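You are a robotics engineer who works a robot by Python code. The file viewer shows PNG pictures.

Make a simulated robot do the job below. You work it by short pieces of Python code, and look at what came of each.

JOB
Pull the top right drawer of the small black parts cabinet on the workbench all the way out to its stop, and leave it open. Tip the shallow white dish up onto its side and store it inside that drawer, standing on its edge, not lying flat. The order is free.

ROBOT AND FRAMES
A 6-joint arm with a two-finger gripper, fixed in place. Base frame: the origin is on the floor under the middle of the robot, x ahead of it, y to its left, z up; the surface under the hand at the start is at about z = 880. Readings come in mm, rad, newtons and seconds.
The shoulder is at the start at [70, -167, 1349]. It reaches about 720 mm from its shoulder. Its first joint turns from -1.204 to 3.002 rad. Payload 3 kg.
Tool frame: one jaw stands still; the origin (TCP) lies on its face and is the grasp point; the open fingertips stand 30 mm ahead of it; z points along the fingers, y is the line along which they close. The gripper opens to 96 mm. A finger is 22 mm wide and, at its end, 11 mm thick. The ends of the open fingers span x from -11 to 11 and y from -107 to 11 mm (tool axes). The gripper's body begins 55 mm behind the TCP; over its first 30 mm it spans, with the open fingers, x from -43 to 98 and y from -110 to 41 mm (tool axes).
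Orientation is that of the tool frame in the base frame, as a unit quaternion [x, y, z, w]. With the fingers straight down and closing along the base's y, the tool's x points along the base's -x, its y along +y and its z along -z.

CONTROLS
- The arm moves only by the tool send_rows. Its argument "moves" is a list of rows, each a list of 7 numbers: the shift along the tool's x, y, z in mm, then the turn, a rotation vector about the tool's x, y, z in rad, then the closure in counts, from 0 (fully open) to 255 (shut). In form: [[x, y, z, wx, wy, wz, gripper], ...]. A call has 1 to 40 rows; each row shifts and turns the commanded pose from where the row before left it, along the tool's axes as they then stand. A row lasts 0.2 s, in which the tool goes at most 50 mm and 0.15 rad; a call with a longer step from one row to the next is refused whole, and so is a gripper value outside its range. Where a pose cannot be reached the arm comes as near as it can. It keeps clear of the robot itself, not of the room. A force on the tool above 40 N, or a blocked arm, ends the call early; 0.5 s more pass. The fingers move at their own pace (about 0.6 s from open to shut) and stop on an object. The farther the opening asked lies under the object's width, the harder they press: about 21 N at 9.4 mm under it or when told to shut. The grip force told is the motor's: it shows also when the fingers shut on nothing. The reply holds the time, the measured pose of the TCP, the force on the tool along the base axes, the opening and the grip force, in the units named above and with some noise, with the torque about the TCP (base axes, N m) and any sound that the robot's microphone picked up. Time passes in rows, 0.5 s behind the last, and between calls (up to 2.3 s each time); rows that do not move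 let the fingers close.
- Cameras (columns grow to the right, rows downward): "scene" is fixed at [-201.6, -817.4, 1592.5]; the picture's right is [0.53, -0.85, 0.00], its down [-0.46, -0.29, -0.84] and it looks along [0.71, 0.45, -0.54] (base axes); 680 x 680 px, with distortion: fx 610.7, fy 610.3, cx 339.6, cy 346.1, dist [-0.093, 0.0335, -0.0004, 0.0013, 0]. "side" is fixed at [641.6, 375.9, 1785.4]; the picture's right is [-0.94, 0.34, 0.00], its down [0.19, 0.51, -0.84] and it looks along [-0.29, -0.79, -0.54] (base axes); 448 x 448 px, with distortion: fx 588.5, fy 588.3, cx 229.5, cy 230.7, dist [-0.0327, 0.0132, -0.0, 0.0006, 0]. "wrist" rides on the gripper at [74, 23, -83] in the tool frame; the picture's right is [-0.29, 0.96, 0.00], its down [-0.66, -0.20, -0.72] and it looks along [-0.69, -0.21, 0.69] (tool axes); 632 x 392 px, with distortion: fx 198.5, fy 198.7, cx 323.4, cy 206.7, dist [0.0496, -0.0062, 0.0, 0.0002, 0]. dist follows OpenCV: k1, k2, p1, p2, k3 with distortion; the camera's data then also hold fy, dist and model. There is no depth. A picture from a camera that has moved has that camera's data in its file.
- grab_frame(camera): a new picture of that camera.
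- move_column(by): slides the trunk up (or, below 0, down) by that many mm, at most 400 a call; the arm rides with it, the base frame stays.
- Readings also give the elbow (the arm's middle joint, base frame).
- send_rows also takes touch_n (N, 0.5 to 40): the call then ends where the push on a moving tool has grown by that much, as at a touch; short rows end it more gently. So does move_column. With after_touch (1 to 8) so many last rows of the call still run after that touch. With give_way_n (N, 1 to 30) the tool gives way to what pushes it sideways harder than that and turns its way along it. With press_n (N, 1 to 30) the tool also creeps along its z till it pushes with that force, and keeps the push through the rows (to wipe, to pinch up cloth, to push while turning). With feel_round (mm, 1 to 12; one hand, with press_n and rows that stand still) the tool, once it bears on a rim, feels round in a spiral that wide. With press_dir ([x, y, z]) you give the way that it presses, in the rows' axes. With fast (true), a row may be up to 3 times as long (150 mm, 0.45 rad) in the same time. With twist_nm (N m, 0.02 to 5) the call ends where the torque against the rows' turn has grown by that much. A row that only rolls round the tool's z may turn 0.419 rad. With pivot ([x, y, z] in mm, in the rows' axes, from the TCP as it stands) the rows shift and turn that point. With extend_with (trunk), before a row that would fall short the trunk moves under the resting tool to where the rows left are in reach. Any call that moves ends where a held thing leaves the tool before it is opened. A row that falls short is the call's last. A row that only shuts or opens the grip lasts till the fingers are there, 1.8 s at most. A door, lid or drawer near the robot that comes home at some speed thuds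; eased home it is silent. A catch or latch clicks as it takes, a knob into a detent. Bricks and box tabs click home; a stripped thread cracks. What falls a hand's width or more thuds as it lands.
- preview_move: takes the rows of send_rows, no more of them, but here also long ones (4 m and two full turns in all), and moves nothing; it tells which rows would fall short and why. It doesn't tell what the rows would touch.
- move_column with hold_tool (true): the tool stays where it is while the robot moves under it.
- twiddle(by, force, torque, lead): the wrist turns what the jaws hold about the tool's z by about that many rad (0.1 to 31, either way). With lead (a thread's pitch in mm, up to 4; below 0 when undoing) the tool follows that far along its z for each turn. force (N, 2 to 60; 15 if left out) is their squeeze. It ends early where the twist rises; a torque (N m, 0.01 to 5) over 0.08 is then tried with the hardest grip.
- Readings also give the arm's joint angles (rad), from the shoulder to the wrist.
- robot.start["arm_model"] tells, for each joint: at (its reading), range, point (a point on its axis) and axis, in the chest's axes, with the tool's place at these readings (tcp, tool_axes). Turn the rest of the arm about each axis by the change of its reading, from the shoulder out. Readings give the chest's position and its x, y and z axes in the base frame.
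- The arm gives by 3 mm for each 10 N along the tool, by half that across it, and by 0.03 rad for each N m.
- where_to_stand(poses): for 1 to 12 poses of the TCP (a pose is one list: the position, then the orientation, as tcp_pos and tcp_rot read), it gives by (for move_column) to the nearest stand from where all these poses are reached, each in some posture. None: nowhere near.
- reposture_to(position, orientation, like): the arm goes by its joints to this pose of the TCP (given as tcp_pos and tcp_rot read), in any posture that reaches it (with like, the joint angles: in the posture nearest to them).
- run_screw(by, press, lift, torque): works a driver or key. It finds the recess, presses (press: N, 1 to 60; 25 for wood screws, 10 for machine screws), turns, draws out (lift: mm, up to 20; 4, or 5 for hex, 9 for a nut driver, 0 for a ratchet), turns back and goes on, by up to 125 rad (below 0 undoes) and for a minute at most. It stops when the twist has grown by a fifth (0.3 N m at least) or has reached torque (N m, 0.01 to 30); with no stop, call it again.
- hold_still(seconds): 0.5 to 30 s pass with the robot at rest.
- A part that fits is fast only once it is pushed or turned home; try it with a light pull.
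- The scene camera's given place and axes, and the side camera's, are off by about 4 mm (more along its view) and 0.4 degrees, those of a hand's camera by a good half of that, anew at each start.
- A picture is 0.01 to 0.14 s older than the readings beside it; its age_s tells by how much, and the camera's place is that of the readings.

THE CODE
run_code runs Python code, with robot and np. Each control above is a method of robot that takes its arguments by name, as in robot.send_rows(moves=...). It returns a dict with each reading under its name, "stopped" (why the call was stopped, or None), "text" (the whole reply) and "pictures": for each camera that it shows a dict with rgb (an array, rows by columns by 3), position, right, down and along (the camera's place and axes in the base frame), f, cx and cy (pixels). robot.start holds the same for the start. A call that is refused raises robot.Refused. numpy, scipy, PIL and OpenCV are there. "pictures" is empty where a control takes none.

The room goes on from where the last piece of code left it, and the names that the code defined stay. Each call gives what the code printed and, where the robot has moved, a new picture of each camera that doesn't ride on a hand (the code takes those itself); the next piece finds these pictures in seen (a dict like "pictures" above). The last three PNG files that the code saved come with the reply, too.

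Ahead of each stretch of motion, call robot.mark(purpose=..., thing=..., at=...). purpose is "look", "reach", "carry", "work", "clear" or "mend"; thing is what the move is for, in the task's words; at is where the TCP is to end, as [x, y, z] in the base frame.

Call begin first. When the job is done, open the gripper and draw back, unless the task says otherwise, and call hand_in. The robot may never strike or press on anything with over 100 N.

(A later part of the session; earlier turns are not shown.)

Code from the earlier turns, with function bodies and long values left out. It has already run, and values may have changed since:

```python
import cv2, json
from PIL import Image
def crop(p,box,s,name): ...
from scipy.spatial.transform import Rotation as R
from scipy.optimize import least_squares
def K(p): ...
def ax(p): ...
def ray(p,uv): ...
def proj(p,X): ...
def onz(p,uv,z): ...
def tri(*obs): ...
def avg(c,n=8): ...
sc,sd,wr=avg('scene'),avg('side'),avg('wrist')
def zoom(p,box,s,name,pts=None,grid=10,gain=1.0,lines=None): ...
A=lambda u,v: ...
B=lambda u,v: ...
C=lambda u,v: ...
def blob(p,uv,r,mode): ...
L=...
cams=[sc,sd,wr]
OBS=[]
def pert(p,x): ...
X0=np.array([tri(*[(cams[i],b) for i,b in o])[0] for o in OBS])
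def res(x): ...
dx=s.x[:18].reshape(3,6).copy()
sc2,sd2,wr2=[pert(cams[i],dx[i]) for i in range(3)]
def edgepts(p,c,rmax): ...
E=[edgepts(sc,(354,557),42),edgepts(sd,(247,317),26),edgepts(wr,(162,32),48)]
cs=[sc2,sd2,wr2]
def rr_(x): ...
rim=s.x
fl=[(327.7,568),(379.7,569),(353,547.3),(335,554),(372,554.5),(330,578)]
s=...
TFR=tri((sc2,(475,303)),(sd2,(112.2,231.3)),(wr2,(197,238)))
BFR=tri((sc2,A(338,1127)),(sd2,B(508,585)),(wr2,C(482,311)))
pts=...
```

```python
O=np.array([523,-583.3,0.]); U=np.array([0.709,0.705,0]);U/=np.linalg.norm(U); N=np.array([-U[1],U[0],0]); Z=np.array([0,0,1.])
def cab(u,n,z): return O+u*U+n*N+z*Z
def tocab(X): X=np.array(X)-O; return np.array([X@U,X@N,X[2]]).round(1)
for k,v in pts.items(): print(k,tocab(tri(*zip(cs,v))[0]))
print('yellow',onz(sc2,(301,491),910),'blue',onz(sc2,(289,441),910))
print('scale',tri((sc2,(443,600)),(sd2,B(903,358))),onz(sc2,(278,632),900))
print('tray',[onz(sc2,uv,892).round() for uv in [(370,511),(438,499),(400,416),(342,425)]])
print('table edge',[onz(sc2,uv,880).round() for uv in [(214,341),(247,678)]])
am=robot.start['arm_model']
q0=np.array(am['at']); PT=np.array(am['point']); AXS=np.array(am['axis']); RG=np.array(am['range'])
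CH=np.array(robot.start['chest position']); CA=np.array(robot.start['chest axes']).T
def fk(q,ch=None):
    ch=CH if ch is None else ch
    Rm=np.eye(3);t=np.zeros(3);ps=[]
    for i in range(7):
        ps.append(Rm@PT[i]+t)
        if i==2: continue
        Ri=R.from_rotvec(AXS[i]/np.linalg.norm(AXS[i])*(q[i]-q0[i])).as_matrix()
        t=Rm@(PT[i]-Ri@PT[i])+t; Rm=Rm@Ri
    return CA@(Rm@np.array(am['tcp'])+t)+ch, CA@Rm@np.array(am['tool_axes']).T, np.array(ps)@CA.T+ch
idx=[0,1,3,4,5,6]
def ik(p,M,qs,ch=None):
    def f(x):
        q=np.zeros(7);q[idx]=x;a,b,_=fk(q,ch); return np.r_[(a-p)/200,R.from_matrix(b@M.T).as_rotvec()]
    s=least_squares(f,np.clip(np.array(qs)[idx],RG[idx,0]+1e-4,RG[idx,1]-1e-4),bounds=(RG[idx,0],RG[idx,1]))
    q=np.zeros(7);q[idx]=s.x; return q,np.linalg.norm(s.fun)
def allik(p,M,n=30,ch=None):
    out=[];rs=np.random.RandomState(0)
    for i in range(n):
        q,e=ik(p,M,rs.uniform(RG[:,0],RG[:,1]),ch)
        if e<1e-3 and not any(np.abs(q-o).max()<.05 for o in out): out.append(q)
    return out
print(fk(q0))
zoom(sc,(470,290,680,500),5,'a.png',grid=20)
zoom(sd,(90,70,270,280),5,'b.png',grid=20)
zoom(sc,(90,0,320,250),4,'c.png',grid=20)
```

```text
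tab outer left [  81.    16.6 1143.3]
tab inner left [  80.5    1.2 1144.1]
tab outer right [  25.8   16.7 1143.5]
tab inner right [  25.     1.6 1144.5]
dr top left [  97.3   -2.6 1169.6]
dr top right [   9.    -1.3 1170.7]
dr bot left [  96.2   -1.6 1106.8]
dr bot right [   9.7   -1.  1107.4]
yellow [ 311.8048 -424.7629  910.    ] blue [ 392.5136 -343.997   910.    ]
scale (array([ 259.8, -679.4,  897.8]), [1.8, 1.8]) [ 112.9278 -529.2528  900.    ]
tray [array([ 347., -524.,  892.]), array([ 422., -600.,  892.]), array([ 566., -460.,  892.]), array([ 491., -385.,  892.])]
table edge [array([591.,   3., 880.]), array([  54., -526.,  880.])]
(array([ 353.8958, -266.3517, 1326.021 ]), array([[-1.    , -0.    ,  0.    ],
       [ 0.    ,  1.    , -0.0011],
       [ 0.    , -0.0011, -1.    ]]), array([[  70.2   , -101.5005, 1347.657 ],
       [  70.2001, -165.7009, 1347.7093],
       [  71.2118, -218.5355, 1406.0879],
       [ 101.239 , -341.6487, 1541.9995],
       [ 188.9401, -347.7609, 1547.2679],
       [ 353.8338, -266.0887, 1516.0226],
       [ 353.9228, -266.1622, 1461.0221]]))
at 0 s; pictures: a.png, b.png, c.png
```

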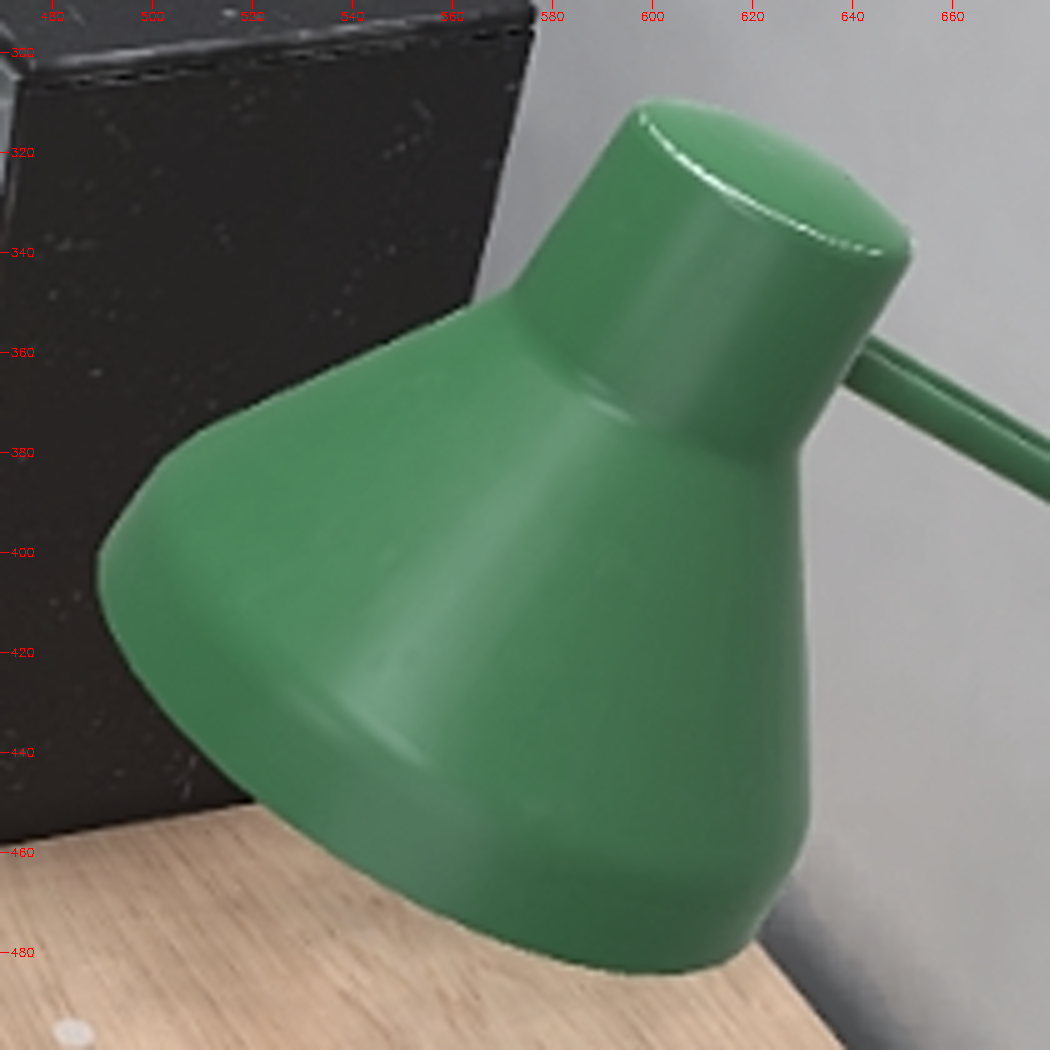

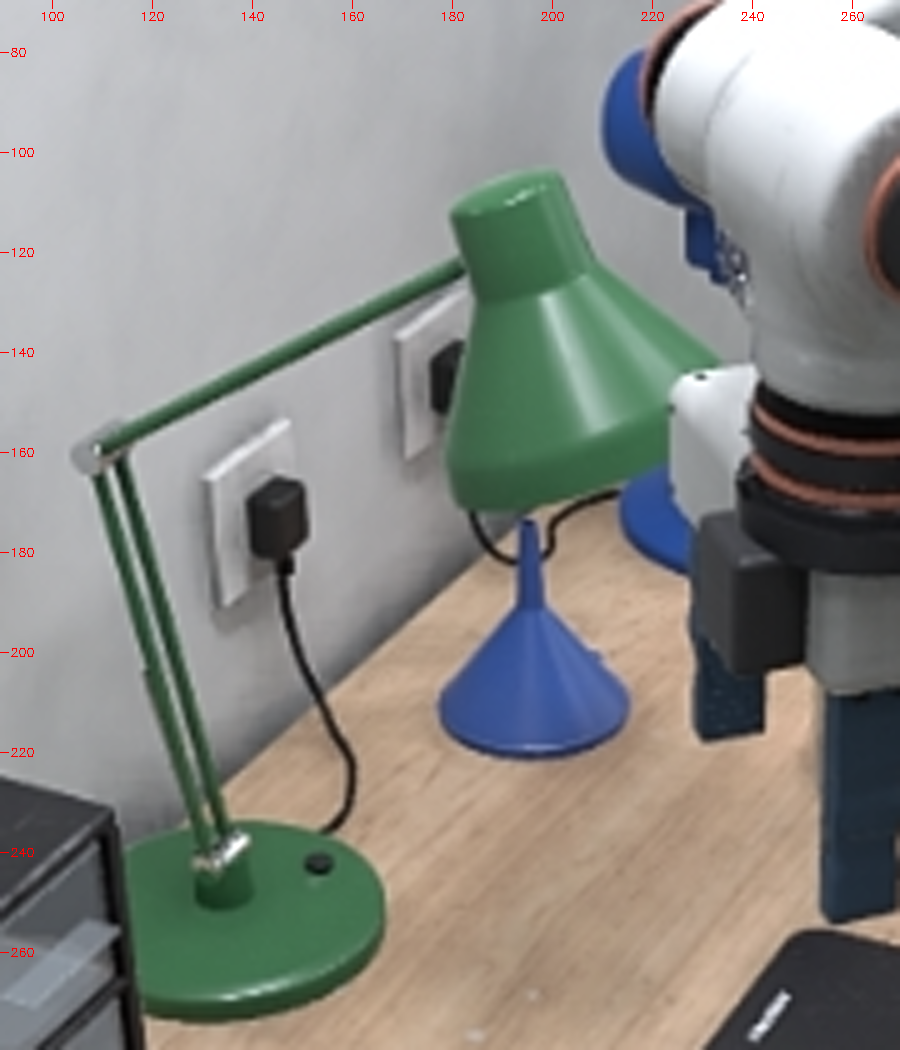

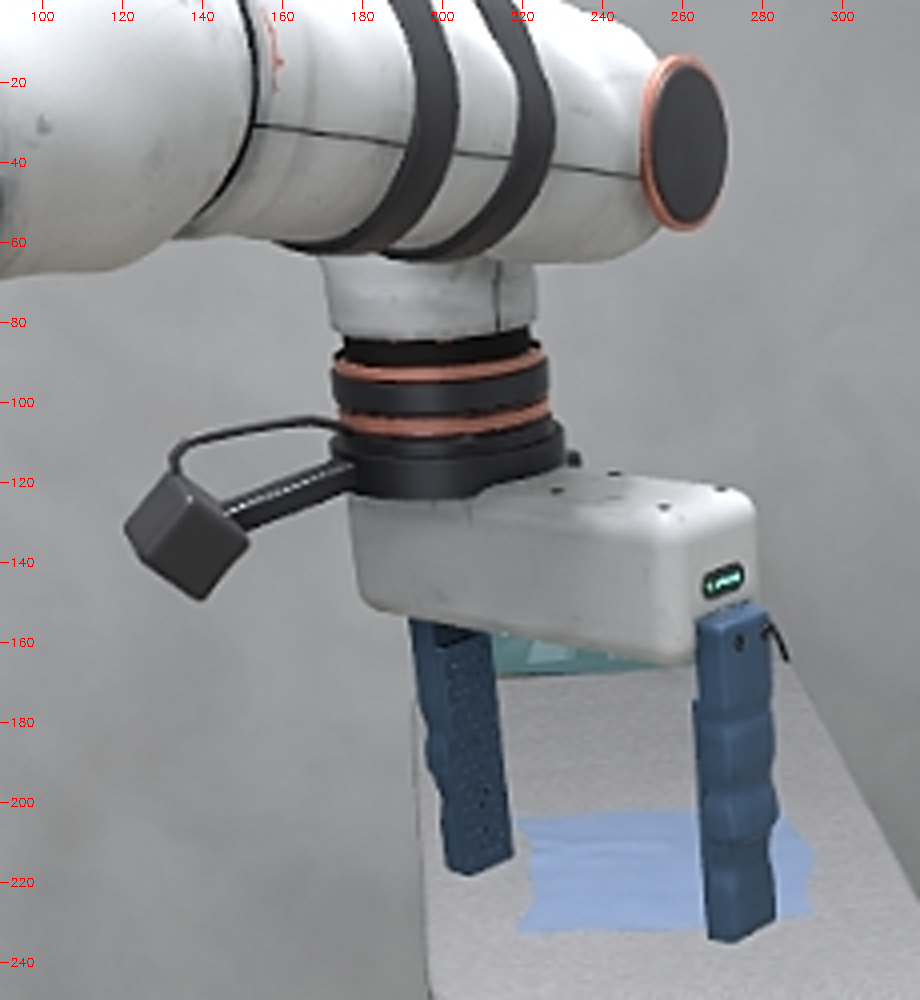

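```python
LT=tri((sc2,(624,324)),(sd2,(190.7,108)));LB=tri((sc2,(554,438)),(sd2,(209,158)));print(LT,LB)
print('rad',74/610*np.dot(LB[0]-sc2['position'],sc2['along']))
T0=np.array(robot.start['tcp_pos']);R0=R.from_quat(robot.start['tcp_rot']).as_matrix()
tips=[[T0+R0@np.array(v) for v in [(-11,a,30),(11,a,30),(11,b,30),(-11,b,30),(-11,a,30)]] for a,b in [(0,11),(-107,-96)]]
zoom(sc,(185,190,300,250),9,'a.png',lines=[proj(sc2,t) for t in tips],gain=1.3)
zoom(sd,(220,195,285,265),12,'b.png',lines=[proj(sd2,t) for t in tips],gain=1.3)
zoom(wr,(160,130,360,230),6,'c.png',lines=[proj(wr2,t) for t in tips],gain=1.3)
def frame(z,y):
    z=z/np.linalg.norm(z); y=y-z*(y@z); y/=np.linalg.norm(y); return np.array([np.cross(y,z),y,z]).T
def show(name,p,M,ch=None):
    print(name,p.round())
    for q in allik(p,M,20,ch):
        ps=fk(q,ch)[2]; print('   ',q.round(2),'elbow',ps[3].round(),'wrist',ps[5].round())
for nm,y in [('fixed below',-Z),('fixed above',Z)]:
    for n in (35,165): show(nm,cab(53,n,1143),frame(-N,y))
sl=np.radians(25)
def grip(c,a,r,depth=17):
    # c rim centre, a opening direction, r radial
    z=-a*np.cos(sl)-r*np.sin(sl); y=-r*np.cos(sl)+a*np.sin(sl)
    return c+r*48+z*(depth-30),frame(z,y)
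for az in (-90,-45,0,30,90,135,180):
    r=np.array([np.cos(np.radians(az)),np.sin(np.radians(az)),0]); show('pick %d'%az,*grip(rim[:3],Z,r))
for ph in (20,35,50):
    r=Z*np.cos(np.radians(ph))+N*np.sin(np.radians(ph))
    show('place from right %d'%ph,*grip(cab(62,62,1159),-U,r)); show('place from left %d'%ph,*grip(cab(44,62,1159),U,r))
```

```text
(array([ 299.3, -787.9, 1323.6]), [0.5, 0.5]) (array([ 266.4, -760.6, 1209.4]), [2.2, 2.2])
rad 68.3436507683483
fixed below [ 536. -521. 1143.]
    [ 0.24  0.61  0.    1.12 -1.2  -0.55  0.26] elbow [ 148. -317. 1146.] wrist [ 402. -386. 1143.]
    [0.21 0.82 0.   1.48 2.55 0.74 2.92] elbow [ 134. -358. 1179.] wrist [ 402. -386. 1143.]
fixed below [ 444. -429. 1143.]
    [-0.23  0.58  0.    1.76 -1.06 -0.89  0.09] elbow [  47. -310. 1128.] wrist [ 310. -294. 1143.]
fixed above [ 536. -521. 1143.]
    [ 0.24  0.61  0.    1.12 -1.2  -0.55 -2.88] elbow [ 148. -317. 1146.] wrist [ 402. -386. 1143.]
    [ 0.21  0.83  0.    1.49  2.55  0.74 -0.22] elbow [ 134. -359. 1179.] wrist [ 402. -386. 1143.]
fixed above [ 444. -429. 1143.]
    [-0.25  1.    0.    2.1   2.54  1.23 -0.05] elbow [  61. -387. 1204.] wrist [ 310. -294. 1143.]
pick -90 [ 253. -606.  922.]
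pick -45 [ 291. -590.  922.]
pick 0 [ 306. -552.  922.]
pick 30 [ 299. -525.  922.]
    [ 0.35  0.87  0.    0.71 -2.71  1.51  0.47] elbow [ 154. -366. 1197.] wrist [ 368. -485. 1094.]
    [ 0.31  0.65  0.    0.9   0.29 -1.61 -2.45] elbow [ 161. -324. 1157.] wrist [ 369. -485. 1094.]
pick 90 [ 253. -499.  922.]
    [-0.56  1.27  0.    1.46 -2.33  1.    0.17] elbow [  53. -416. 1267.] wrist [ 253. -418. 1094.]
    [-0.6   0.98  0.    1.74  0.43 -1.19 -2.78] elbow [  11. -384. 1211.] wrist [ 253. -418. 1094.]
pick 135 [ 215. -514.  922.]
pick 180 [ 199. -552.  922.]
place from right 20 [ 502. -491. 1209.]
    [ 0.88  1.    0.    0.32 -1.41  1.52 -0.46] elbow [ 197. -386. 1279.] wrist [ 360. -593. 1285.]
    [-1.14  2.    0.    0.85  0.82  1.25 -0.91] elbow [ 181. -404. 1368.] wrist [ 360. -593. 1285.]
place from left 20 [ 506. -487. 1209.]
place from right 35 [ 493. -482. 1203.]
    [ 0.37  1.1   0.    0.76 -0.94  1.22 -0.59] elbow [ 139. -399. 1246.] wrist [ 339. -571. 1269.]
    [ 0.24  1.33  0.    1.18  2.31 -1.01  2.89] elbow [ 112. -420. 1293.] wrist [ 339. -571. 1269.]
    [-0.94  2.06  0.    0.79 -2.39 -1.16  2.2 ] elbow [ 187. -397. 1398.] wrist [ 339. -571. 1269.]
    [-0.84  1.81  0.    1.13  0.61  0.96 -1.22] elbow [ 135. -421. 1369.] wrist [ 339. -571. 1269.]
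place from left 35 [ 497. -478. 1203.]
place from right 50 [ 486. -475. 1193.]
    [-0.02  1.2   0.    1.04 -0.51  0.92 -0.97] elbow [  96. -410. 1252.] wrist [ 320. -553. 1245.]
    [-0.1   1.51  0.    1.23  2.85 -0.78  2.34] elbow [  96. -428. 1330.] wrist [ 321. -553. 1245.]
    [-0.64  1.61  0.    1.28  0.47  0.78 -1.49] elbow [  99. -428. 1340.] wrist [ 321. -553. 1245.]
    [-0.76  1.93  0.    1.   -2.46 -0.98  1.85] elbow [ 154. -411. 1396.] wrist [ 321. -553. 1245.]
place from left 50 [ 490. -471. 1193.]
    [ 1.06  0.32  0.    0.79  1.95  1.84 -2.46] elbow [ 300. -249. 1249.] wrist [ 569. -306. 1245.]
at 0 s; pictures: a.png, b.png, c.png
```

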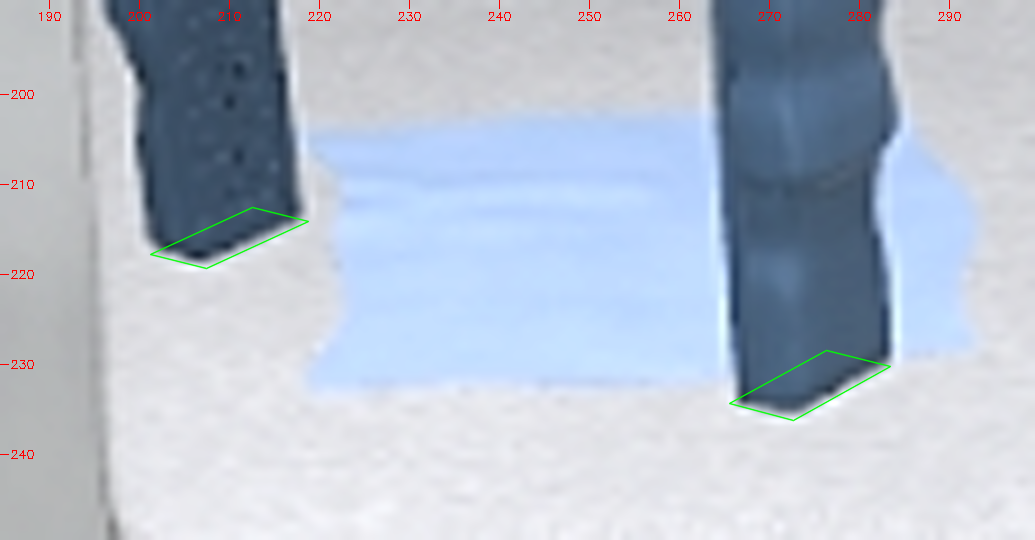

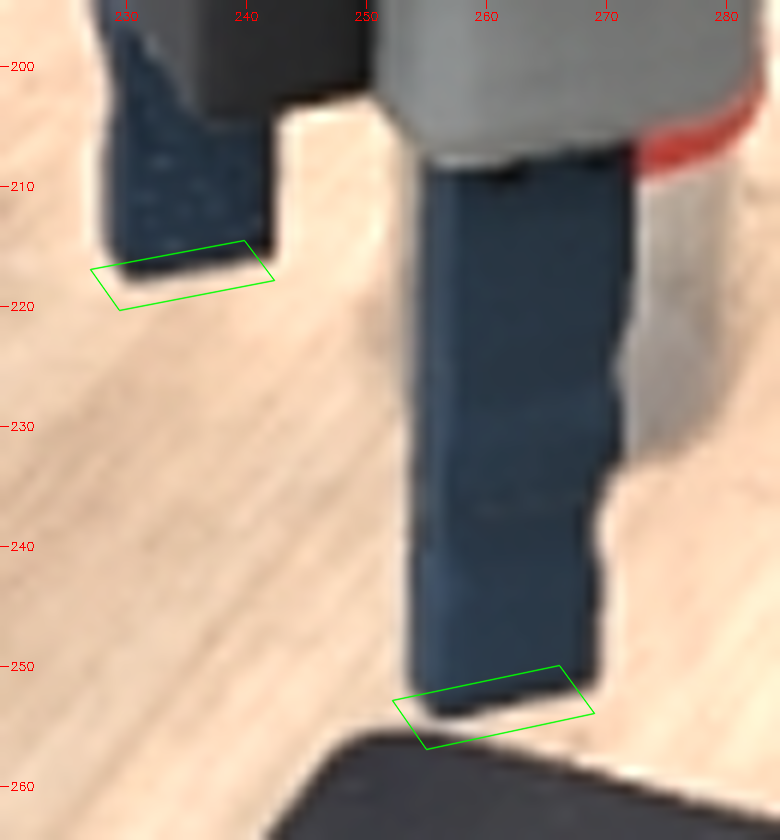

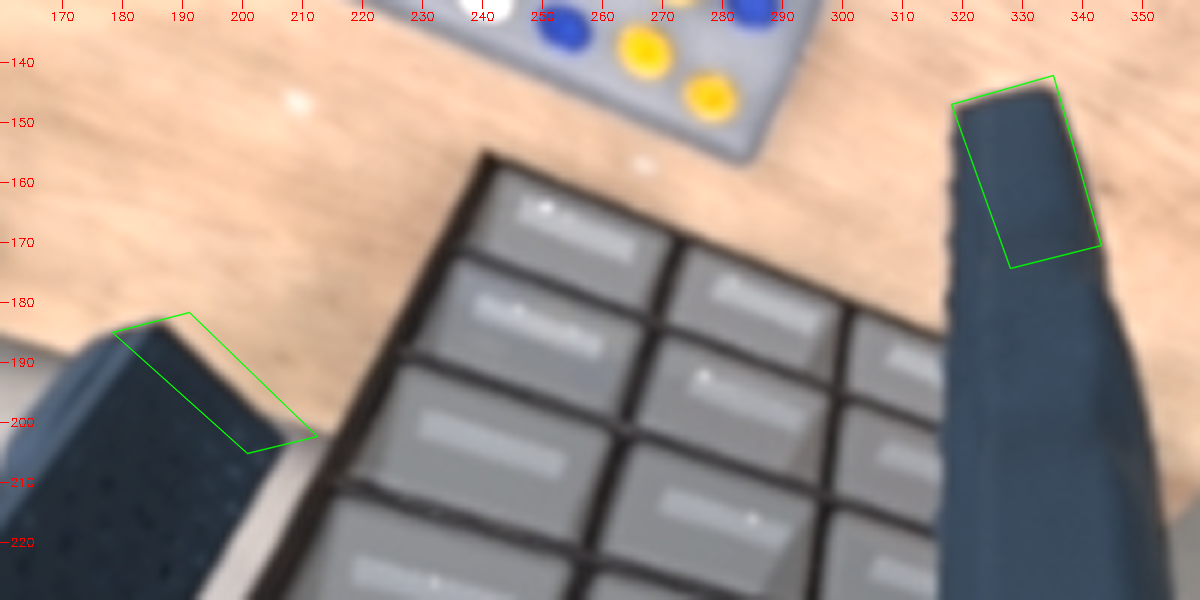

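```python
def rad(az): return np.array([np.cos(np.radians(az)),np.sin(np.radians(az)),0])
def up(name,p,M,ch):
    for q in allik(p,M,14,ch):
        if q[1]>1.5:
            ps=fk(q,ch)[2]; print('   ',name,q.round(2),'elbow',ps[3].round(),'wrist',ps[5].round())
for dz in (-150,-250,-330):
    ch=CH+dz*Z; print('trunk',dz)
    for nm,y in [('below',-Z),('above',Z)]:
        for n in (35,165): up(nm+str(n),cab(53,n,1143),frame(-N,y),ch)
    for az in (20,45,70,95): up('pick%d'%az,*grip(rim[:3],Z,rad(az)),ch)
    for ph in (20,35):
        r=Z*np.cos(np.radians(ph))+N*np.sin(np.radians(ph))
        up('place%d'%ph,*grip(cab(62,62,1159),-U,r),ch)
print([onz(sc2,(95,622),z).round() for z in (0,300,600)])
```

```text
trunk -150
    below35 [-0.7   2.43  0.    1.57 -2.85  1.   -2.27] elbow [ 219. -337. 1332.] wrist [ 402. -386. 1143.]
    above35 [-0.7   2.43  0.    1.57 -2.85  1.    0.87] elbow [ 219. -337. 1332.] wrist [ 402. -386. 1143.]
    place20 [-0.76  2.02  0.    0.68  0.46  1.36 -0.5 ] elbow [ 169. -402. 1262.] wrist [ 360. -593. 1285.]
    place35 [-0.33  1.8   0.    1.    0.05  1.06 -0.64] elbow [ 116. -421. 1246.] wrist [ 339. -571. 1269.]
trunk -250
    below35 [-0.4   2.41  0.    1.53 -2.65  0.83 -2.63] elbow [ 171. -342. 1267.] wrist [ 402. -386. 1143.]
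    above35 [-0.39  2.41  0.    1.53 -2.65  0.83  0.51] elbow [ 171. -342. 1267.] wrist [ 402. -386. 1143.]
    above35 [-0.38  2.01  0.    1.66  0.08 -0.95 -2.62] elbow [ 137. -403. 1191.] wrist [ 402. -386. 1143.]
    pick20 [-0.55  1.96  0.    1.03 -1.29  1.58  0.74] elbow [ 146. -408. 1169.] wrist [ 378. -506. 1094.]
    pick20 [-0.42  1.95  0.    1.51  1.8  -1.58 -1.95] elbow [ 135. -410. 1175.] wrist [ 378. -506. 1094.]
    place35 [-0.41  2.03  0.    0.76  0.23  1.26 -0.51] elbow [ 142. -401. 1194.] wrist [ 339. -571. 1269.]
trunk -330
    below35 [-0.25  2.13  0.    1.62  0.31 -0.86  0.36] elbow [ 131. -388. 1146.] wrist [ 402. -386. 1143.]
    below35 [-0.27  2.46  0.    1.38 -2.37  0.67 -2.95] elbow [ 151. -330. 1207.] wrist [ 402. -386. 1143.]
    below165 [ 0.21  1.71  0.    2.22  0.24 -1.43 -0.08] elbow [  90. -426. 1059.] wrist [ 310. -294. 1143.]
    above35 [-0.27  2.46  0.    1.38 -2.37  0.67  0.19] elbow [ 151. -330. 1207.] wrist [ 402. -386. 1143.]
    above35 [-0.25  2.13  0.    1.62  0.31 -0.86 -2.78] elbow [ 131. -388. 1146.] wrist [ 402. -386. 1143.]
    above165 [ 0.2   2.38  0.    2.   -2.38  1.09  0.13] elbow [  59. -347. 1209.] wrist [ 310. -294. 1143.]
    pick20 [-0.37  2.03  0.    0.97 -1.33  1.78  0.67] elbow [ 138. -401. 1116.] wrist [ 378. -506. 1094.]
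    pick20 [-0.26  2.04  0.    1.46  1.87 -1.76 -2.02] elbow [ 127. -400. 1125.] wrist [ 378. -506. 1094.]
[array([260., 305.,   0.]), array([173.,  94., 300.]), array([  86., -118.,  600.])]
at 0 s; pictures: none, as the robot has not moved
```

```python
def body(q,ch,tcp=None,M=None,opening=15):
    p,Mm,ps=fk(q,ch)
    if tcp is None: tcp,M=p,Mm
    ps=ps+(tcp-p)
    el,w=ps[3],ps[5]; fd=ps[4]-ps[3]
    # forearm axis
    Rm=np.eye(3)
    for i in (0,1,3): Rm=Rm@R.from_rotvec(AXS[i]*(q[i]-q0[i])).as_matrix()
    fa=CA@Rm@AXS[4]; fe=ps[4]+fa*((w-ps[4])@fa); pa=(w-fe)/np.linalg.norm(w-fe)
    S=[]
    def seg(a,b,r,nm):
        for t in np.linspace(0,1,max(2,int(np.linalg.norm(b-a)/12)+1)): S.append((*(a+(b-a)*t),r,nm))
    seg(ps[1],el,58,'upper');seg(el,ps[4],55,'elbow');seg(ps[4],fe,42,'fore');seg(fe-pa*8,w+pa*12,42,'wrist');seg(w,w+M[:,2]*100,38,'flange')
    t=lambda *v: tcp+M@np.array(v,float)
    seg(t(0,10,-72),t(0,-95,-72),26,'housing');seg(t(30,10,-95),t(80,25,-88),22,'cam');seg(t(-28,25,-72),t(-28,10,-72),24,'box')
    seg(t(0,7,-55),t(0,6,22),13,'fixed');seg(t(0,-opening-7,-55),t(0,-opening-6,22),13,'moving')
    return np.array([s[:4] for s in S]),[s[4] for s in S]
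def boxd(Pc,lo,hi): return np.linalg.norm(np.maximum(np.maximum(np.array(lo)-Pc,Pc-np.array(hi)),0),axis=1)
def clear(S,names,travel=125,skip=()):
    X=S[:,:3];Pc=np.c_[(X-O)@U,(X-O)@N,X[:,2]];out={}
    D={'cab':boxd(Pc,(0,-158,880),(400,0,1180)),'tabs':boxd(Pc,(25,0,900),(375,17,1072)),'drawer':np.minimum(boxd(Pc,(9,0,1107),(97,travel,1171)),boxd(Pc,(25,0,1141),(81,travel+17,1145))),
       'lamp':np.minimum(np.linalg.norm(X-(LB[0]*.9+LT[0]*.1),axis=1)-74,np.linalg.norm(X-(LB[0]*.2+LT[0]*.8),axis=1)-42),'table':X[:,2]-880}
    k=np.array([n not in skip for n in names])
    for nm,d in D.items():
        d=np.where(k,d-S[:,3],1e9);i=d.argmin();out[nm]=(int(d[i]),names[i])
    return out
S,nm=body(q0,CH,T0,R0)
for p,name in ((sc2,'a.png'),(sd2,'b.png')):
    im=cv2.resize(p['rgb'],None,fx=2,fy=2); m=np.zeros(im.shape[:2],np.uint8)
    for s_ in S:
        d=(s_[:3]-p['position'])@p['along']; uv=proj(p,s_[:3])[0]*2; cv2.circle(m,(int(uv[0]),int(uv[1])),int(2*p['f']*s_[3]/d),1,-1)
    cv2.drawContours(im,cv2.findContours(m,cv2.RETR_LIST,cv2.CHAIN_APPROX_NONE)[0],-1,(255,0,0),1); Image.fromarray(im[:600,:900]).save(name)
for dz in (-150,-200,-240):
    ch=CH+dz*Z; print('trunk',dz)
    for n in (35,100,165,200):
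        q,e=ik(cab(53,n,1143),frame(-N,Z),[-.39,2.41,0,1.53,-2.65,.83,.5],ch); print('  pull',n,q.round(2),round(e,3))
    for az in (-10,0,10,20,30,40):
        q,e=ik(*grip(rim[:3],Z,rad(az)),[-.55,2.1,0,1.03,-1.29,1.58,.74],ch); print('  pick',az,q.round(2),round(e,3),clear(*body(q,ch),skip=('fixed','moving')))
    for ph in (25,35,45):
      for zz in (1159,1240):
        r=Z*np.cos(np.radians(ph))+N*np.sin(np.radians(ph))
        q,e=ik(*grip(cab(62,62,zz),-U,r),[-.41,2.1,0,.76,.23,1.26,-.5],ch); print('  place',ph,zz,q.round(2),round(e,3),clear(*body(q,ch),skip=('fixed','moving')))
```

```text
trunk -150
  pull 35 [-0.7   2.43  0.    1.57 -2.85  1.    0.87] 0.0
  pull 100 [-0.5   2.34  0.    1.91 -2.86  1.23  0.76] 0.011
  pull 165 [-0.36  2.27  0.    2.2  -2.86  1.45  0.69] 0.013
  pull 200 [-0.3   2.23  0.    2.35 -2.86  1.57  0.67] 0.004
  pick -10 [-1.15  2.01  0.    0.71 -0.7   1.37  0.95] 0.098 {'cab': (87, 'housing'), 'tabs': (93, 'housing'), 'drawer': (48, 'wrist'), 'lamp': (79, 'wrist'), 'table': (54, 'housing')}
  pick 0 [-1.15  2.04  0.    0.75 -0.75  1.34  0.84] 0.051 {'cab': (86, 'housing'), 'tabs': (85, 'housing'), 'drawer': (32, 'wrist'), 'lamp': (95, 'wrist'), 'table': (47, 'housing')}
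  pick 10 [-1.15  2.07  0.    0.8  -0.8   1.31  0.75] 0.0 {'cab': (93, 'housing'), 'tabs': (86, 'housing'), 'drawer': (19, 'wrist'), 'lamp': (110, 'wrist'), 'table': (40, 'housing')}
  pick 20 [-1.    2.03  0.    0.96 -1.    1.25  0.73] 0.0 {'cab': (116, 'housing'), 'tabs': (104, 'housing'), 'drawer': (18, 'wrist'), 'lamp': (126, 'wrist'), 'table': (40, 'housing')}
  pick 30 [-0.86  1.98  0.    1.11 -1.21  1.23  0.71] 0.0 {'cab': (133, 'wrist'), 'tabs': (129, 'housing'), 'drawer': (30, 'wrist'), 'lamp': (140, 'wrist'), 'table': (40, 'housing')}
  pick 40 [-0.7   1.88  0.    1.25 -1.44  1.25  0.68] 0.0 {'cab': (143, 'wrist'), 'tabs': (146, 'wrist'), 'drawer': (46, 'wrist'), 'lamp': (154, 'wrist'), 'table': (40, 'housing')}
  place 25 1159 [-0.59  1.95  0.    0.82  0.32  1.24 -0.56] 0.0 {'cab': (64, 'cam'), 'tabs': (146, 'box'), 'drawer': (22, 'box'), 'lamp': (63, 'wrist'), 'table': (259, 'upper')}
  place 25 1240 [-0.74  2.11  0.    0.47  0.49  1.48 -0.4 ] 0.0 {'cab': (131, 'box'), 'tabs': (213, 'box'), 'drawer': (93, 'box'), 'lamp': (74, 'wrist'), 'table': (259, 'upper')}
  place 35 1159 [-0.33  1.8   0.    1.    0.05  1.06 -0.64] 0.0 {'cab': (74, 'cam'), 'tabs': (142, 'box'), 'drawer': (17, 'box'), 'lamp': (71, 'wrist'), 'table': (259, 'upper')}
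  place 35 1240 [-0.37  1.99  0.    0.83  0.18  1.21 -0.54] 0.0 {'cab': (130, 'box'), 'tabs': (208, 'box'), 'drawer': (84, 'box'), 'lamp': (78, 'wrist'), 'table': (259, 'upper')}
  place 45 1159 [-0.04  1.6   0.    1.08 -0.31  0.98 -0.65] 0.0 {'cab': (85, 'cam'), 'tabs': (138, 'box'), 'drawer': (12, 'box'), 'lamp': (77, 'wrist'), 'table': (259, 'upper')}
  place 45 1240 [-0.14  1.85  0.    1.   -0.06  1.05 -0.62] 0.0 {'cab': (128, 'box'), 'tabs': (201, 'box'), 'drawer': (74, 'box'), 'lamp': (81, 'wrist'), 'table': (259, 'upper')}
trunk -200
  pull 35 [-0.53  2.4   0.    1.57 -2.78  0.92  0.69] 0.0
  pull 100 [-0.28  2.26  0.    1.92 -2.81  1.15  0.53] 0.0
  pull 165 [-0.02  2.01  0.    2.22 -2.84  1.4   0.28] 0.013
  pull 200 [-0.01  2.11  0.    2.35 -2.77  1.51  0.38] 0.02
  pick -10 [-1.15  2.05  0.    0.56 -0.68  1.55  0.88] 0.026 {'cab': (79, 'housing'), 'tabs': (87, 'housing'), 'drawer': (48, 'wrist'), 'lamp': (79, 'wrist'), 'table': (43, 'housing')}
  pick 0 [-1.06  2.06  0.    0.67 -0.8   1.5   0.81] 0.0 {'cab': (78, 'housing'), 'tabs': (79, 'housing'), 'drawer': (32, 'wrist'), 'lamp': (94, 'wrist'), 'table': (40, 'housing')}
  pick 10 [-0.9   2.03  0.    0.85 -0.99  1.45  0.78] 0.0 {'cab': (93, 'housing'), 'tabs': (86, 'housing'), 'drawer': (19, 'wrist'), 'lamp': (110, 'wrist'), 'table': (40, 'housing')}
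  pick 20 [-0.75  1.98  0.    1.01 -1.18  1.42  0.75] 0.0 {'cab': (116, 'housing'), 'tabs': (104, 'housing'), 'drawer': (19, 'wrist'), 'lamp': (126, 'wrist'), 'table': (40, 'housing')}
  pick 30 [-0.58  1.9   0.    1.16 -1.39  1.44  0.72] 0.0 {'cab': (133, 'fore'), 'tabs': (129, 'housing'), 'drawer': (31, 'wrist'), 'lamp': (140, 'wrist'), 'table': (40, 'housing')}
  pick 40 [-0.32  1.72  0.    1.31 -1.7   1.56  0.65] 0.0 {'cab': (145, 'wrist'), 'tabs': (148, 'wrist'), 'drawer': (47, 'wrist'), 'lamp': (153, 'wrist'), 'table': (40, 'housing')}
  place 25 1159 [-0.63  2.04  0.    0.67  0.37  1.35 -0.47] 0.0 {'cab': (64, 'cam'), 'tabs': (146, 'box'), 'drawer': (22, 'box'), 'lamp': (59, 'wrist'), 'table': (209, 'upper')}
  place 25 1240 [-0.79  2.18  0.    0.28  0.55  1.56 -0.28] 0.056 {'cab': (135, 'box'), 'tabs': (213, 'box'), 'drawer': (88, 'box'), 'lamp': (76, 'wrist'), 'table': (209, 'upper')}
  place 35 1159 [-0.34  1.91  0.    0.91  0.11  1.14 -0.57] 0.0 {'cab': (74, 'cam'), 'tabs': (142, 'box'), 'drawer': (17, 'box'), 'lamp': (68, 'wrist'), 'table': (209, 'upper')}
  place 35 1240 [-0.52  2.12  0.    0.58  0.35  1.37 -0.47] 0.0 {'cab': (130, 'box'), 'tabs': (208, 'box'), 'drawer': (84, 'box'), 'lamp': (76, 'wrist'), 'table': (209, 'upper')}
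  place 45 1159 [-0.1   1.75  0.    1.05 -0.16  1.01 -0.63] 0.0 {'cab': (85, 'cam'), 'tabs': (138, 'box'), 'drawer': (12, 'box'), 'lamp': (76, 'wrist'), 'table': (209, 'upper')}
  place 45 1240 [-0.24  2.    0.    0.87  0.1   1.15 -0.6 ] 0.0 {'cab': (128, 'box'), 'tabs': (201, 'box'), 'drawer': (74, 'box'), 'lamp': (80, 'wrist'), 'table': (209, 'upper')}
trunk -240
  pull 35 [-0.42  2.4   0.    1.54 -2.68  0.85  0.54] 0.0
  pull 100 [-0.15  2.27  0.    1.89 -2.71  1.08  0.4 ] 0.0
  pull 165 [ 0.15  1.98  0.    2.19 -2.74  1.35  0.11] 0.007
  pull 200 [ 0.17  2.07  0.    2.31 -2.67  1.45  0.2 ] 0.016
  pick -10 [-1.1   2.07  0.    0.48 -0.72  1.68  0.84] 0.0 {'cab': (76, 'housing'), 'tabs': (86, 'housing'), 'drawer': (49, 'wrist'), 'lamp': (79, 'wrist'), 'table': (40, 'housing')}
  pick 0 [-0.9   2.05  0.    0.69 -0.92  1.6   0.82] 0.0 {'cab': (78, 'housing'), 'tabs': (79, 'housing'), 'drawer': (32, 'wrist'), 'lamp': (94, 'wrist'), 'table': (40, 'housing')}
  pick 10 [-0.74  2.01  0.    0.87 -1.1   1.56  0.79] 0.0 {'cab': (93, 'housing'), 'tabs': (86, 'housing'), 'drawer': (19, 'wrist'), 'lamp': (110, 'wrist'), 'table': (40, 'housing')}
  pick 20 [-0.58  1.96  0.    1.03 -1.28  1.55  0.75] 0.0 {'cab': (116, 'housing'), 'tabs': (104, 'housing'), 'drawer': (19, 'wrist'), 'lamp': (126, 'wrist'), 'table': (40, 'housing')}
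  pick 30 [-0.4   1.87  0.    1.18 -1.49  1.59  0.7 ] 0.0 {'cab': (134, 'wrist'), 'tabs': (129, 'housing'), 'drawer': (30, 'wrist'), 'lamp': (140, 'wrist'), 'table': (40, 'housing')}
  pick 40 [-0.04  1.62  0.    1.32 -1.87  1.8   0.59] 0.009 {'cab': (143, 'cam'), 'tabs': (148, 'wrist'), 'drawer': (45, 'wrist'), 'lamp': (153, 'wrist'), 'table': (40, 'housing')}
  place 25 1159 [-0.89  2.15  0.    0.29  0.61  1.57 -0.36] 0.001 {'cab': (64, 'cam'), 'tabs': (146, 'box'), 'drawer': (22, 'box'), 'lamp': (55, 'wrist'), 'table': (169, 'upper')}
  place 25 1240 [-0.71  2.21  0.    0.28  0.51  1.54 -0.22] 0.118 {'cab': (136, 'cam'), 'tabs': (211, 'box'), 'drawer': (81, 'box'), 'lamp': (79, 'wrist'), 'table': (169, 'upper')}
  place 35 1159 [-0.39  2.01  0.    0.8   0.2   1.23 -0.53] 0.0 {'cab': (74, 'cam'), 'tabs': (142, 'box'), 'drawer': (17, 'box'), 'lamp': (66, 'wrist'), 'table': (169, 'upper')}
  place 35 1240 [-0.71  2.2   0.    0.28  0.52  1.53 -0.38] 0.034 {'cab': (133, 'box'), 'tabs': (207, 'box'), 'drawer': (81, 'box'), 'lamp': (77, 'wrist'), 'table': (169, 'upper')}
  place 45 1159 [-0.16  1.88  0.    0.98 -0.03  1.07 -0.61] 0.0 {'cab': (85, 'cam'), 'tabs': (138, 'box'), 'drawer': (12, 'box'), 'lamp': (75, 'wrist'), 'table': (169, 'upper')}
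  place 45 1240 [-0.37  2.12  0.    0.67  0.26  1.28 -0.57] 0.0 {'cab': (128, 'box'), 'tabs': (201, 'box'), 'drawer': (74, 'box'), 'lamp': (78, 'wrist'), 'table': (169, 'upper')}
at 0 s; pictures: a.png, b.png
```

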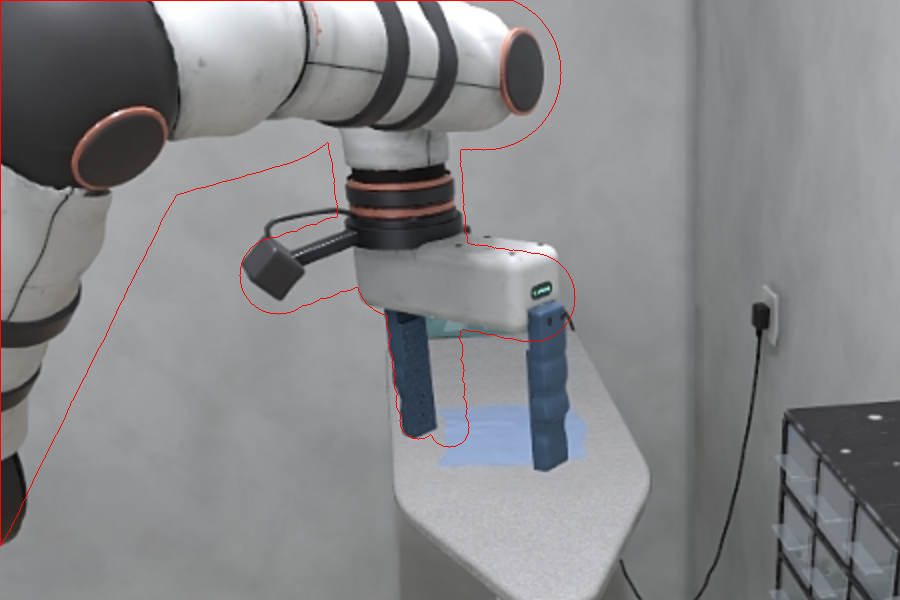

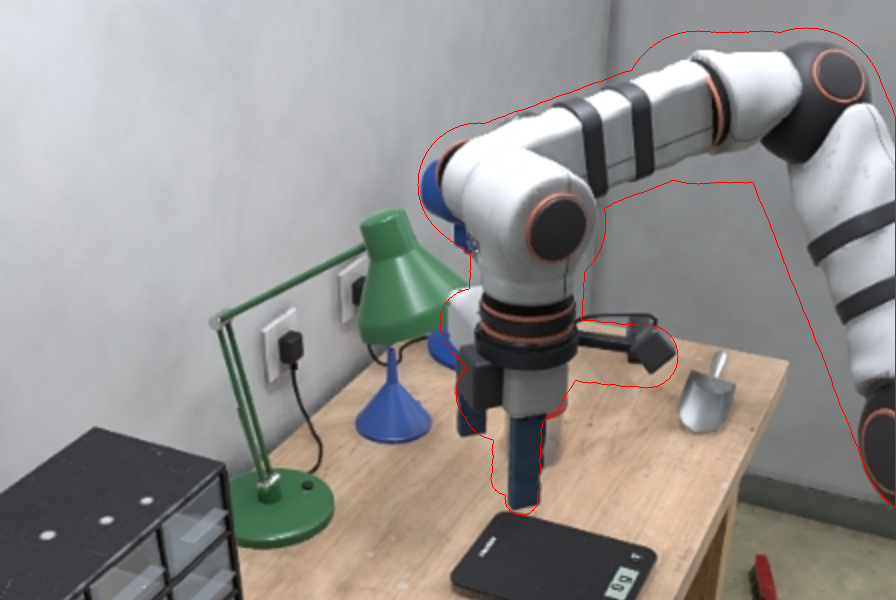

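```python
def cnt(w): return float(np.clip(255*(1-w/96),0,255))
def pose(r): return np.array(r['tcp_pos'],float),R.from_quat(r['tcp_rot']).as_matrix()
def rows_from(p,M,path):
    rows=[]
    for pp,MM,g in path:
        rows.append([*map(float,M.T@(pp-p)),*map(float,R.from_matrix(M.T@MM).as_rotvec()),float(g)]); p,M=pp,MM
    return rows
def ease(n,a=.2):
    t=(np.arange(n)+.5)/n; v=np.minimum(1,np.minimum(t,1-t)/a); return np.cumsum(v)/v.sum()
def slerp(M0,M1,s): return M0@R.from_rotvec(R.from_matrix(M0.T@M1).as_rotvec()*s).as_matrix()
def Rz(a): return R.from_rotvec([0,0,a]).as_matrix()
def check(path,q,ch,travel,every=3,skip=()):
    for i,(p,M,g) in enumerate(path):
        q,e=ik(p,M,q,ch)
        if i%every==0 or i==len(path)-1 or e>1e-3: print(i,q.round(2),round(e,3),clear(*body(q,ch,opening=96*(1-g/255)),travel=travel,skip=skip))
    return q
def lim(rows): a=np.array(rows); return len(a),np.linalg.norm(a[:,:3],axis=1).max().round(1),np.linalg.norm(a[:,3:6],axis=1).max().round(3)
MP=frame(-N-Z,-U); PG=cab(24.5,32.7,1157); PRE=PG-MP[:,2]*32-U*2
def path1(p0,M0):
    roll=np.radians(225); Mr=M0@Rz(roll); out=[]
    tilt=R.from_matrix(MP@Mr.T).as_rotvec()
    for s in ease(33,.12):
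        out.append((p0+(PRE-p0)*s+Z*15*np.sin(np.pi*s),R.from_rotvec(tilt*s).as_matrix()@M0@Rz(roll*s),cnt(96-26*min(1,s*2))))
    return out
ch=CH-170*Z
pa=path1(T0-170*Z,R0); print(lim(rows_from(T0-170*Z,R0,pa)))
q=check(pa,q0,ch,0)
q=check([(PG+N*d,MP,cnt(55)) for d in range(0,170,20)],q,ch,0,2)
```

```text
(33, np.float64(10.5), np.float64(0.138))
0 [-0.01  2.39  0.    1.77 -0.77  1.41 -2.99] 0.0 {'cab': (251, 'housing'), 'tabs': (246, 'moving'), 'drawer': (238, 'moving'), 'lamp': (304, 'housing'), 'table': (239, 'upper')}
3 [-0.01  2.38  0.    1.73 -0.81  1.41 -2.75] 0.0 {'cab': (257, 'housing'), 'tabs': (251, 'moving'), 'drawer': (241, 'moving'), 'lamp': (291, 'housing'), 'table': (239, 'upper')}
6 [-0.02  2.36  0.    1.65 -0.88  1.4  -2.39] 0.0 {'cab': (257, 'box'), 'tabs': (260, 'moving'), 'drawer': (250, 'moving'), 'lamp': (283, 'housing'), 'table': (239, 'upper')}
9 [-0.03  2.35  0.    1.59 -0.95  1.38 -2.03] 0.0 {'cab': (230, 'box'), 'tabs': (238, 'fixed'), 'drawer': (225, 'fixed'), 'lamp': (288, 'housing'), 'table': (239, 'upper')}
12 [-0.05  2.33  0.    1.52 -1.01  1.34 -1.66] 0.0 {'cab': (207, 'box'), 'tabs': (210, 'fixed'), 'drawer': (192, 'fixed'), 'lamp': (293, 'elbow'), 'table': (239, 'upper')}
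15 [-0.08  2.32  0.    1.45 -1.07  1.29 -1.29] 0.0 {'cab': (176, 'fixed'), 'tabs': (182, 'fixed'), 'drawer': (160, 'fixed'), 'lamp': (283, 'wrist'), 'table': (239, 'upper')}
18 [-0.11  2.3   0.    1.39 -1.13  1.22 -0.92] 0.0 {'cab': (145, 'fixed'), 'tabs': (157, 'fixed'), 'drawer': (130, 'fixed'), 'lamp': (263, 'box'), 'table': (237, 'moving')}
21 [-0.15  2.28  0.    1.33 -1.17  1.15 -0.55] 0.0 {'cab': (114, 'fixed'), 'tabs': (134, 'fixed'), 'drawer': (100, 'fixed'), 'lamp': (243, 'box'), 'table': (236, 'moving')}
24 [-0.19  2.27  0.    1.26 -1.21  1.06 -0.17] 0.0 {'cab': (85, 'fixed'), 'tabs': (113, 'fixed'), 'drawer': (71, 'fixed'), 'lamp': (228, 'box'), 'table': (239, 'upper')}
27 [-0.25  2.25  0.    1.19 -1.23  0.96  0.21] 0.0 {'cab': (55, 'fixed'), 'tabs': (93, 'moving'), 'drawer': (43, 'fixed'), 'lamp': (218, 'box'), 'table': (239, 'upper')}
30 [-0.32  2.25  0.    1.12 -1.24  0.87  0.52] 0.0 {'cab': (31, 'fixed'), 'tabs': (81, 'moving'), 'drawer': (21, 'fixed'), 'lamp': (207, 'wrist'), 'table': (239, 'upper')}
32 [-0.33  2.24  0.    1.1  -1.23  0.85  0.59] 0.0 {'cab': (26, 'fixed'), 'tabs': (81, 'moving'), 'drawer': (17, 'fixed'), 'lamp': (204, 'wrist'), 'table': (239, 'upper')}
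0 [-0.48  2.26  0.    0.99 -1.12  0.77  0.52] 0.0 {'cab': (4, 'fixed'), 'tabs': (56, 'moving'), 'drawer': (-8, 'moving'), 'lamp': (188, 'wrist'), 'table': (239, 'upper')}
2 [-0.26  2.19  0.    1.25 -1.4   0.86  0.73] 0.0 {'cab': (44, 'fixed'), 'tabs': (67, 'moving'), 'drawer': (27, 'moving'), 'lamp': (209, 'wrist'), 'table': (239, 'upper')}
4 [-0.04  2.09  0.    1.48 -1.62  1.01  0.88] 0.0 {'cab': (84, 'fixed'), 'tabs': (93, 'moving'), 'drawer': (67, 'moving'), 'lamp': (222, 'cam'), 'table': (239, 'upper')}
6 [ 0.19  1.94  0.    1.68 -1.81  1.23  0.96] 0.0 {'cab': (124, 'fixed'), 'tabs': (125, 'moving'), 'drawer': (107, 'moving'), 'lamp': (231, 'elbow'), 'table': (239, 'upper')}
8 [ 0.45  1.69  0.    1.86 -2.    1.57  0.97] 0.023 {'cab': (162, 'moving'), 'tabs': (160, 'moving'), 'drawer': (145, 'moving'), 'lamp': (225, 'elbow'), 'table': (239, 'upper')}
at 0 s; pictures: none, as the robot has not moved
```

```python
robot.mark(purpose='reach',thing='top right drawer of the parts cabinet',at=[float(v) for v in PG.round()])
r=robot.move_column(by=-170); print(r['text'])
p,M=pose(r); rows=rows_from(p,M,path1(p,M)); print(lim(rows))
pv=robot.preview_move(moves=rows); print(pv['text'], {k:v for k,v in pv.items() if k not in('text','pictures')})
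```

```text
t: 2.6
tcp_pos: [355.1, -271.1, 1156.7]
tcp_rot: [0.0, 1.0, 0.001, 0.0]
wrist_force: [-0.7, 0.2, -0.7]
torque: [0.01, -0.02, -0.01]
grip_width: 96.0
grip_force: 0.1
joint angles: [-0.017, 2.409, 0.0, 1.78, -0.747, 1.398, -3.0]
elbow: [101.2, -342.1, 1372.6]
trunk travel left (down, up): [-756.0, 184.0]
chest position: [0.8, -2.8, 1179.7]
chest axes: [[1.0, 0.0, -0.0001], [0.0, 1.0, 0.0021], [0.0001, -0.0021, 1.0]]
(33, np.float64(10.4), np.float64(0.138))
every row is in reach {'stopped': None, 'every row is in reach': ''}
at 3 s; pictures: scene, side
```

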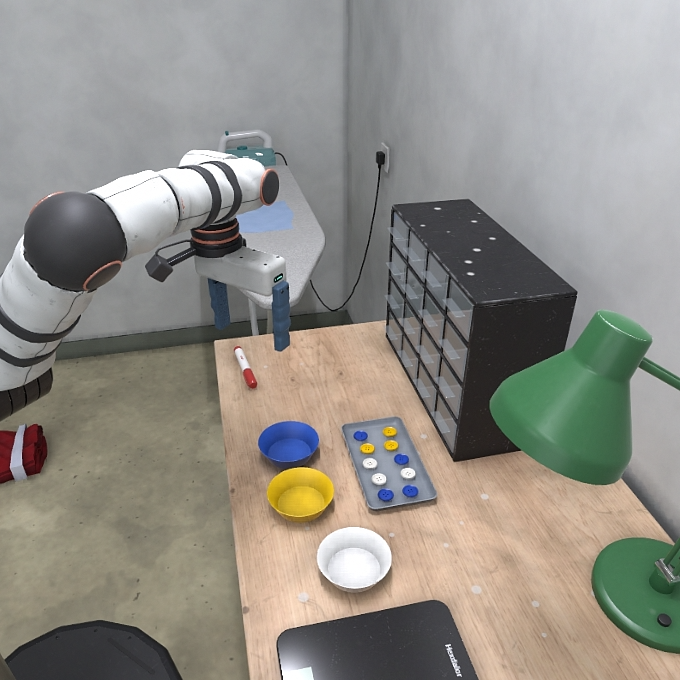

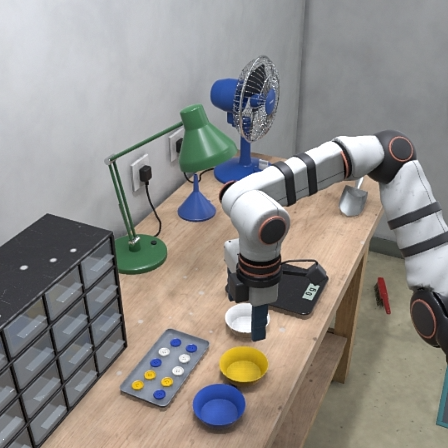

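```python
wrB=avg('wrist',4); rB=r
r=robot.send_rows(moves=rows); print(r['text'])
p,M=pose(r); print(tocab(p),tocab(PRE),R.from_matrix(M@MP.T).as_rotvec())
wrC=avg('wrist');scC=avg('scene',4);sdC=avg('side',4); rC=r
dW=np.r_[R0.T@dx[2,:3],R0.T@dx[2,3:]]
def wfix(w,M): return pert(w,np.r_[M@dW[:3],M@dW[3:]])
def tipl(p,M,w): return [[p+M@np.array(v) for v in [(-11,a,30),(11,a,30),(11,b,30),(-11,b,30),(-11,a,30)]] for a,b in [(0,11),(-w-11,-w)]]
def tabl(d=0): return [[cab(25.4,1.4+d,1143.8),cab(25.4,16.6+d,1143.8),cab(80.8,16.6+d,1143.8),cab(80.8,1.4+d,1143.8),cab(25.4,1.4+d,1143.8)]]
Ls=tipl(p,M,r['grip_width'])+tabl()
w2=wfix(wrC,M)
zoom(wrC,(120,80,440,320),4,'a.png',lines=[proj(w2,t) for t in Ls],grid=20)
zoom(scC,(400,240,490,330),10,'b.png',lines=[proj(sc2,t) for t in Ls],gain=1.3)
zoom(sdC,(70,210,160,300),10,'c.png',lines=[proj(sd2,t) for t in Ls],gain=1.3)
```

```text
t: 10.4
tcp_pos: [497.9, -525.2, 1179.3]
tcp_rot: [0.853, -0.355, 0.353, 0.149]
wrist_force: [-0.8, -0.1, 0.6]
torque: [-0.01, 0.01, -0.02]
grip_width: 69.9
grip_force: 0.1
joint angles: [-0.309, 2.251, 0.0, 1.143, -1.269, 0.86, 0.627]
elbow: [146.5, -369.1, 1329.4]
joints allow a turn about the tool's z of: [2.269, -3.491]
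trunk travel left (down, up): [-756.0, 184.0]
chest position: [0.6, -1.9, 1178.8]
chest axes: [[1.0, 0.0, -0.0006], [0.0, 1.0, 0.0027], [0.0006, -0.0027, 1.0]]
[  23.2   58.9 1179.3] [  22.5   55.3 1179.6] [-0.0031  0.0019 -0.002 ]
at 10 s; pictures: scene, side, a.png, b.png, c.png
```

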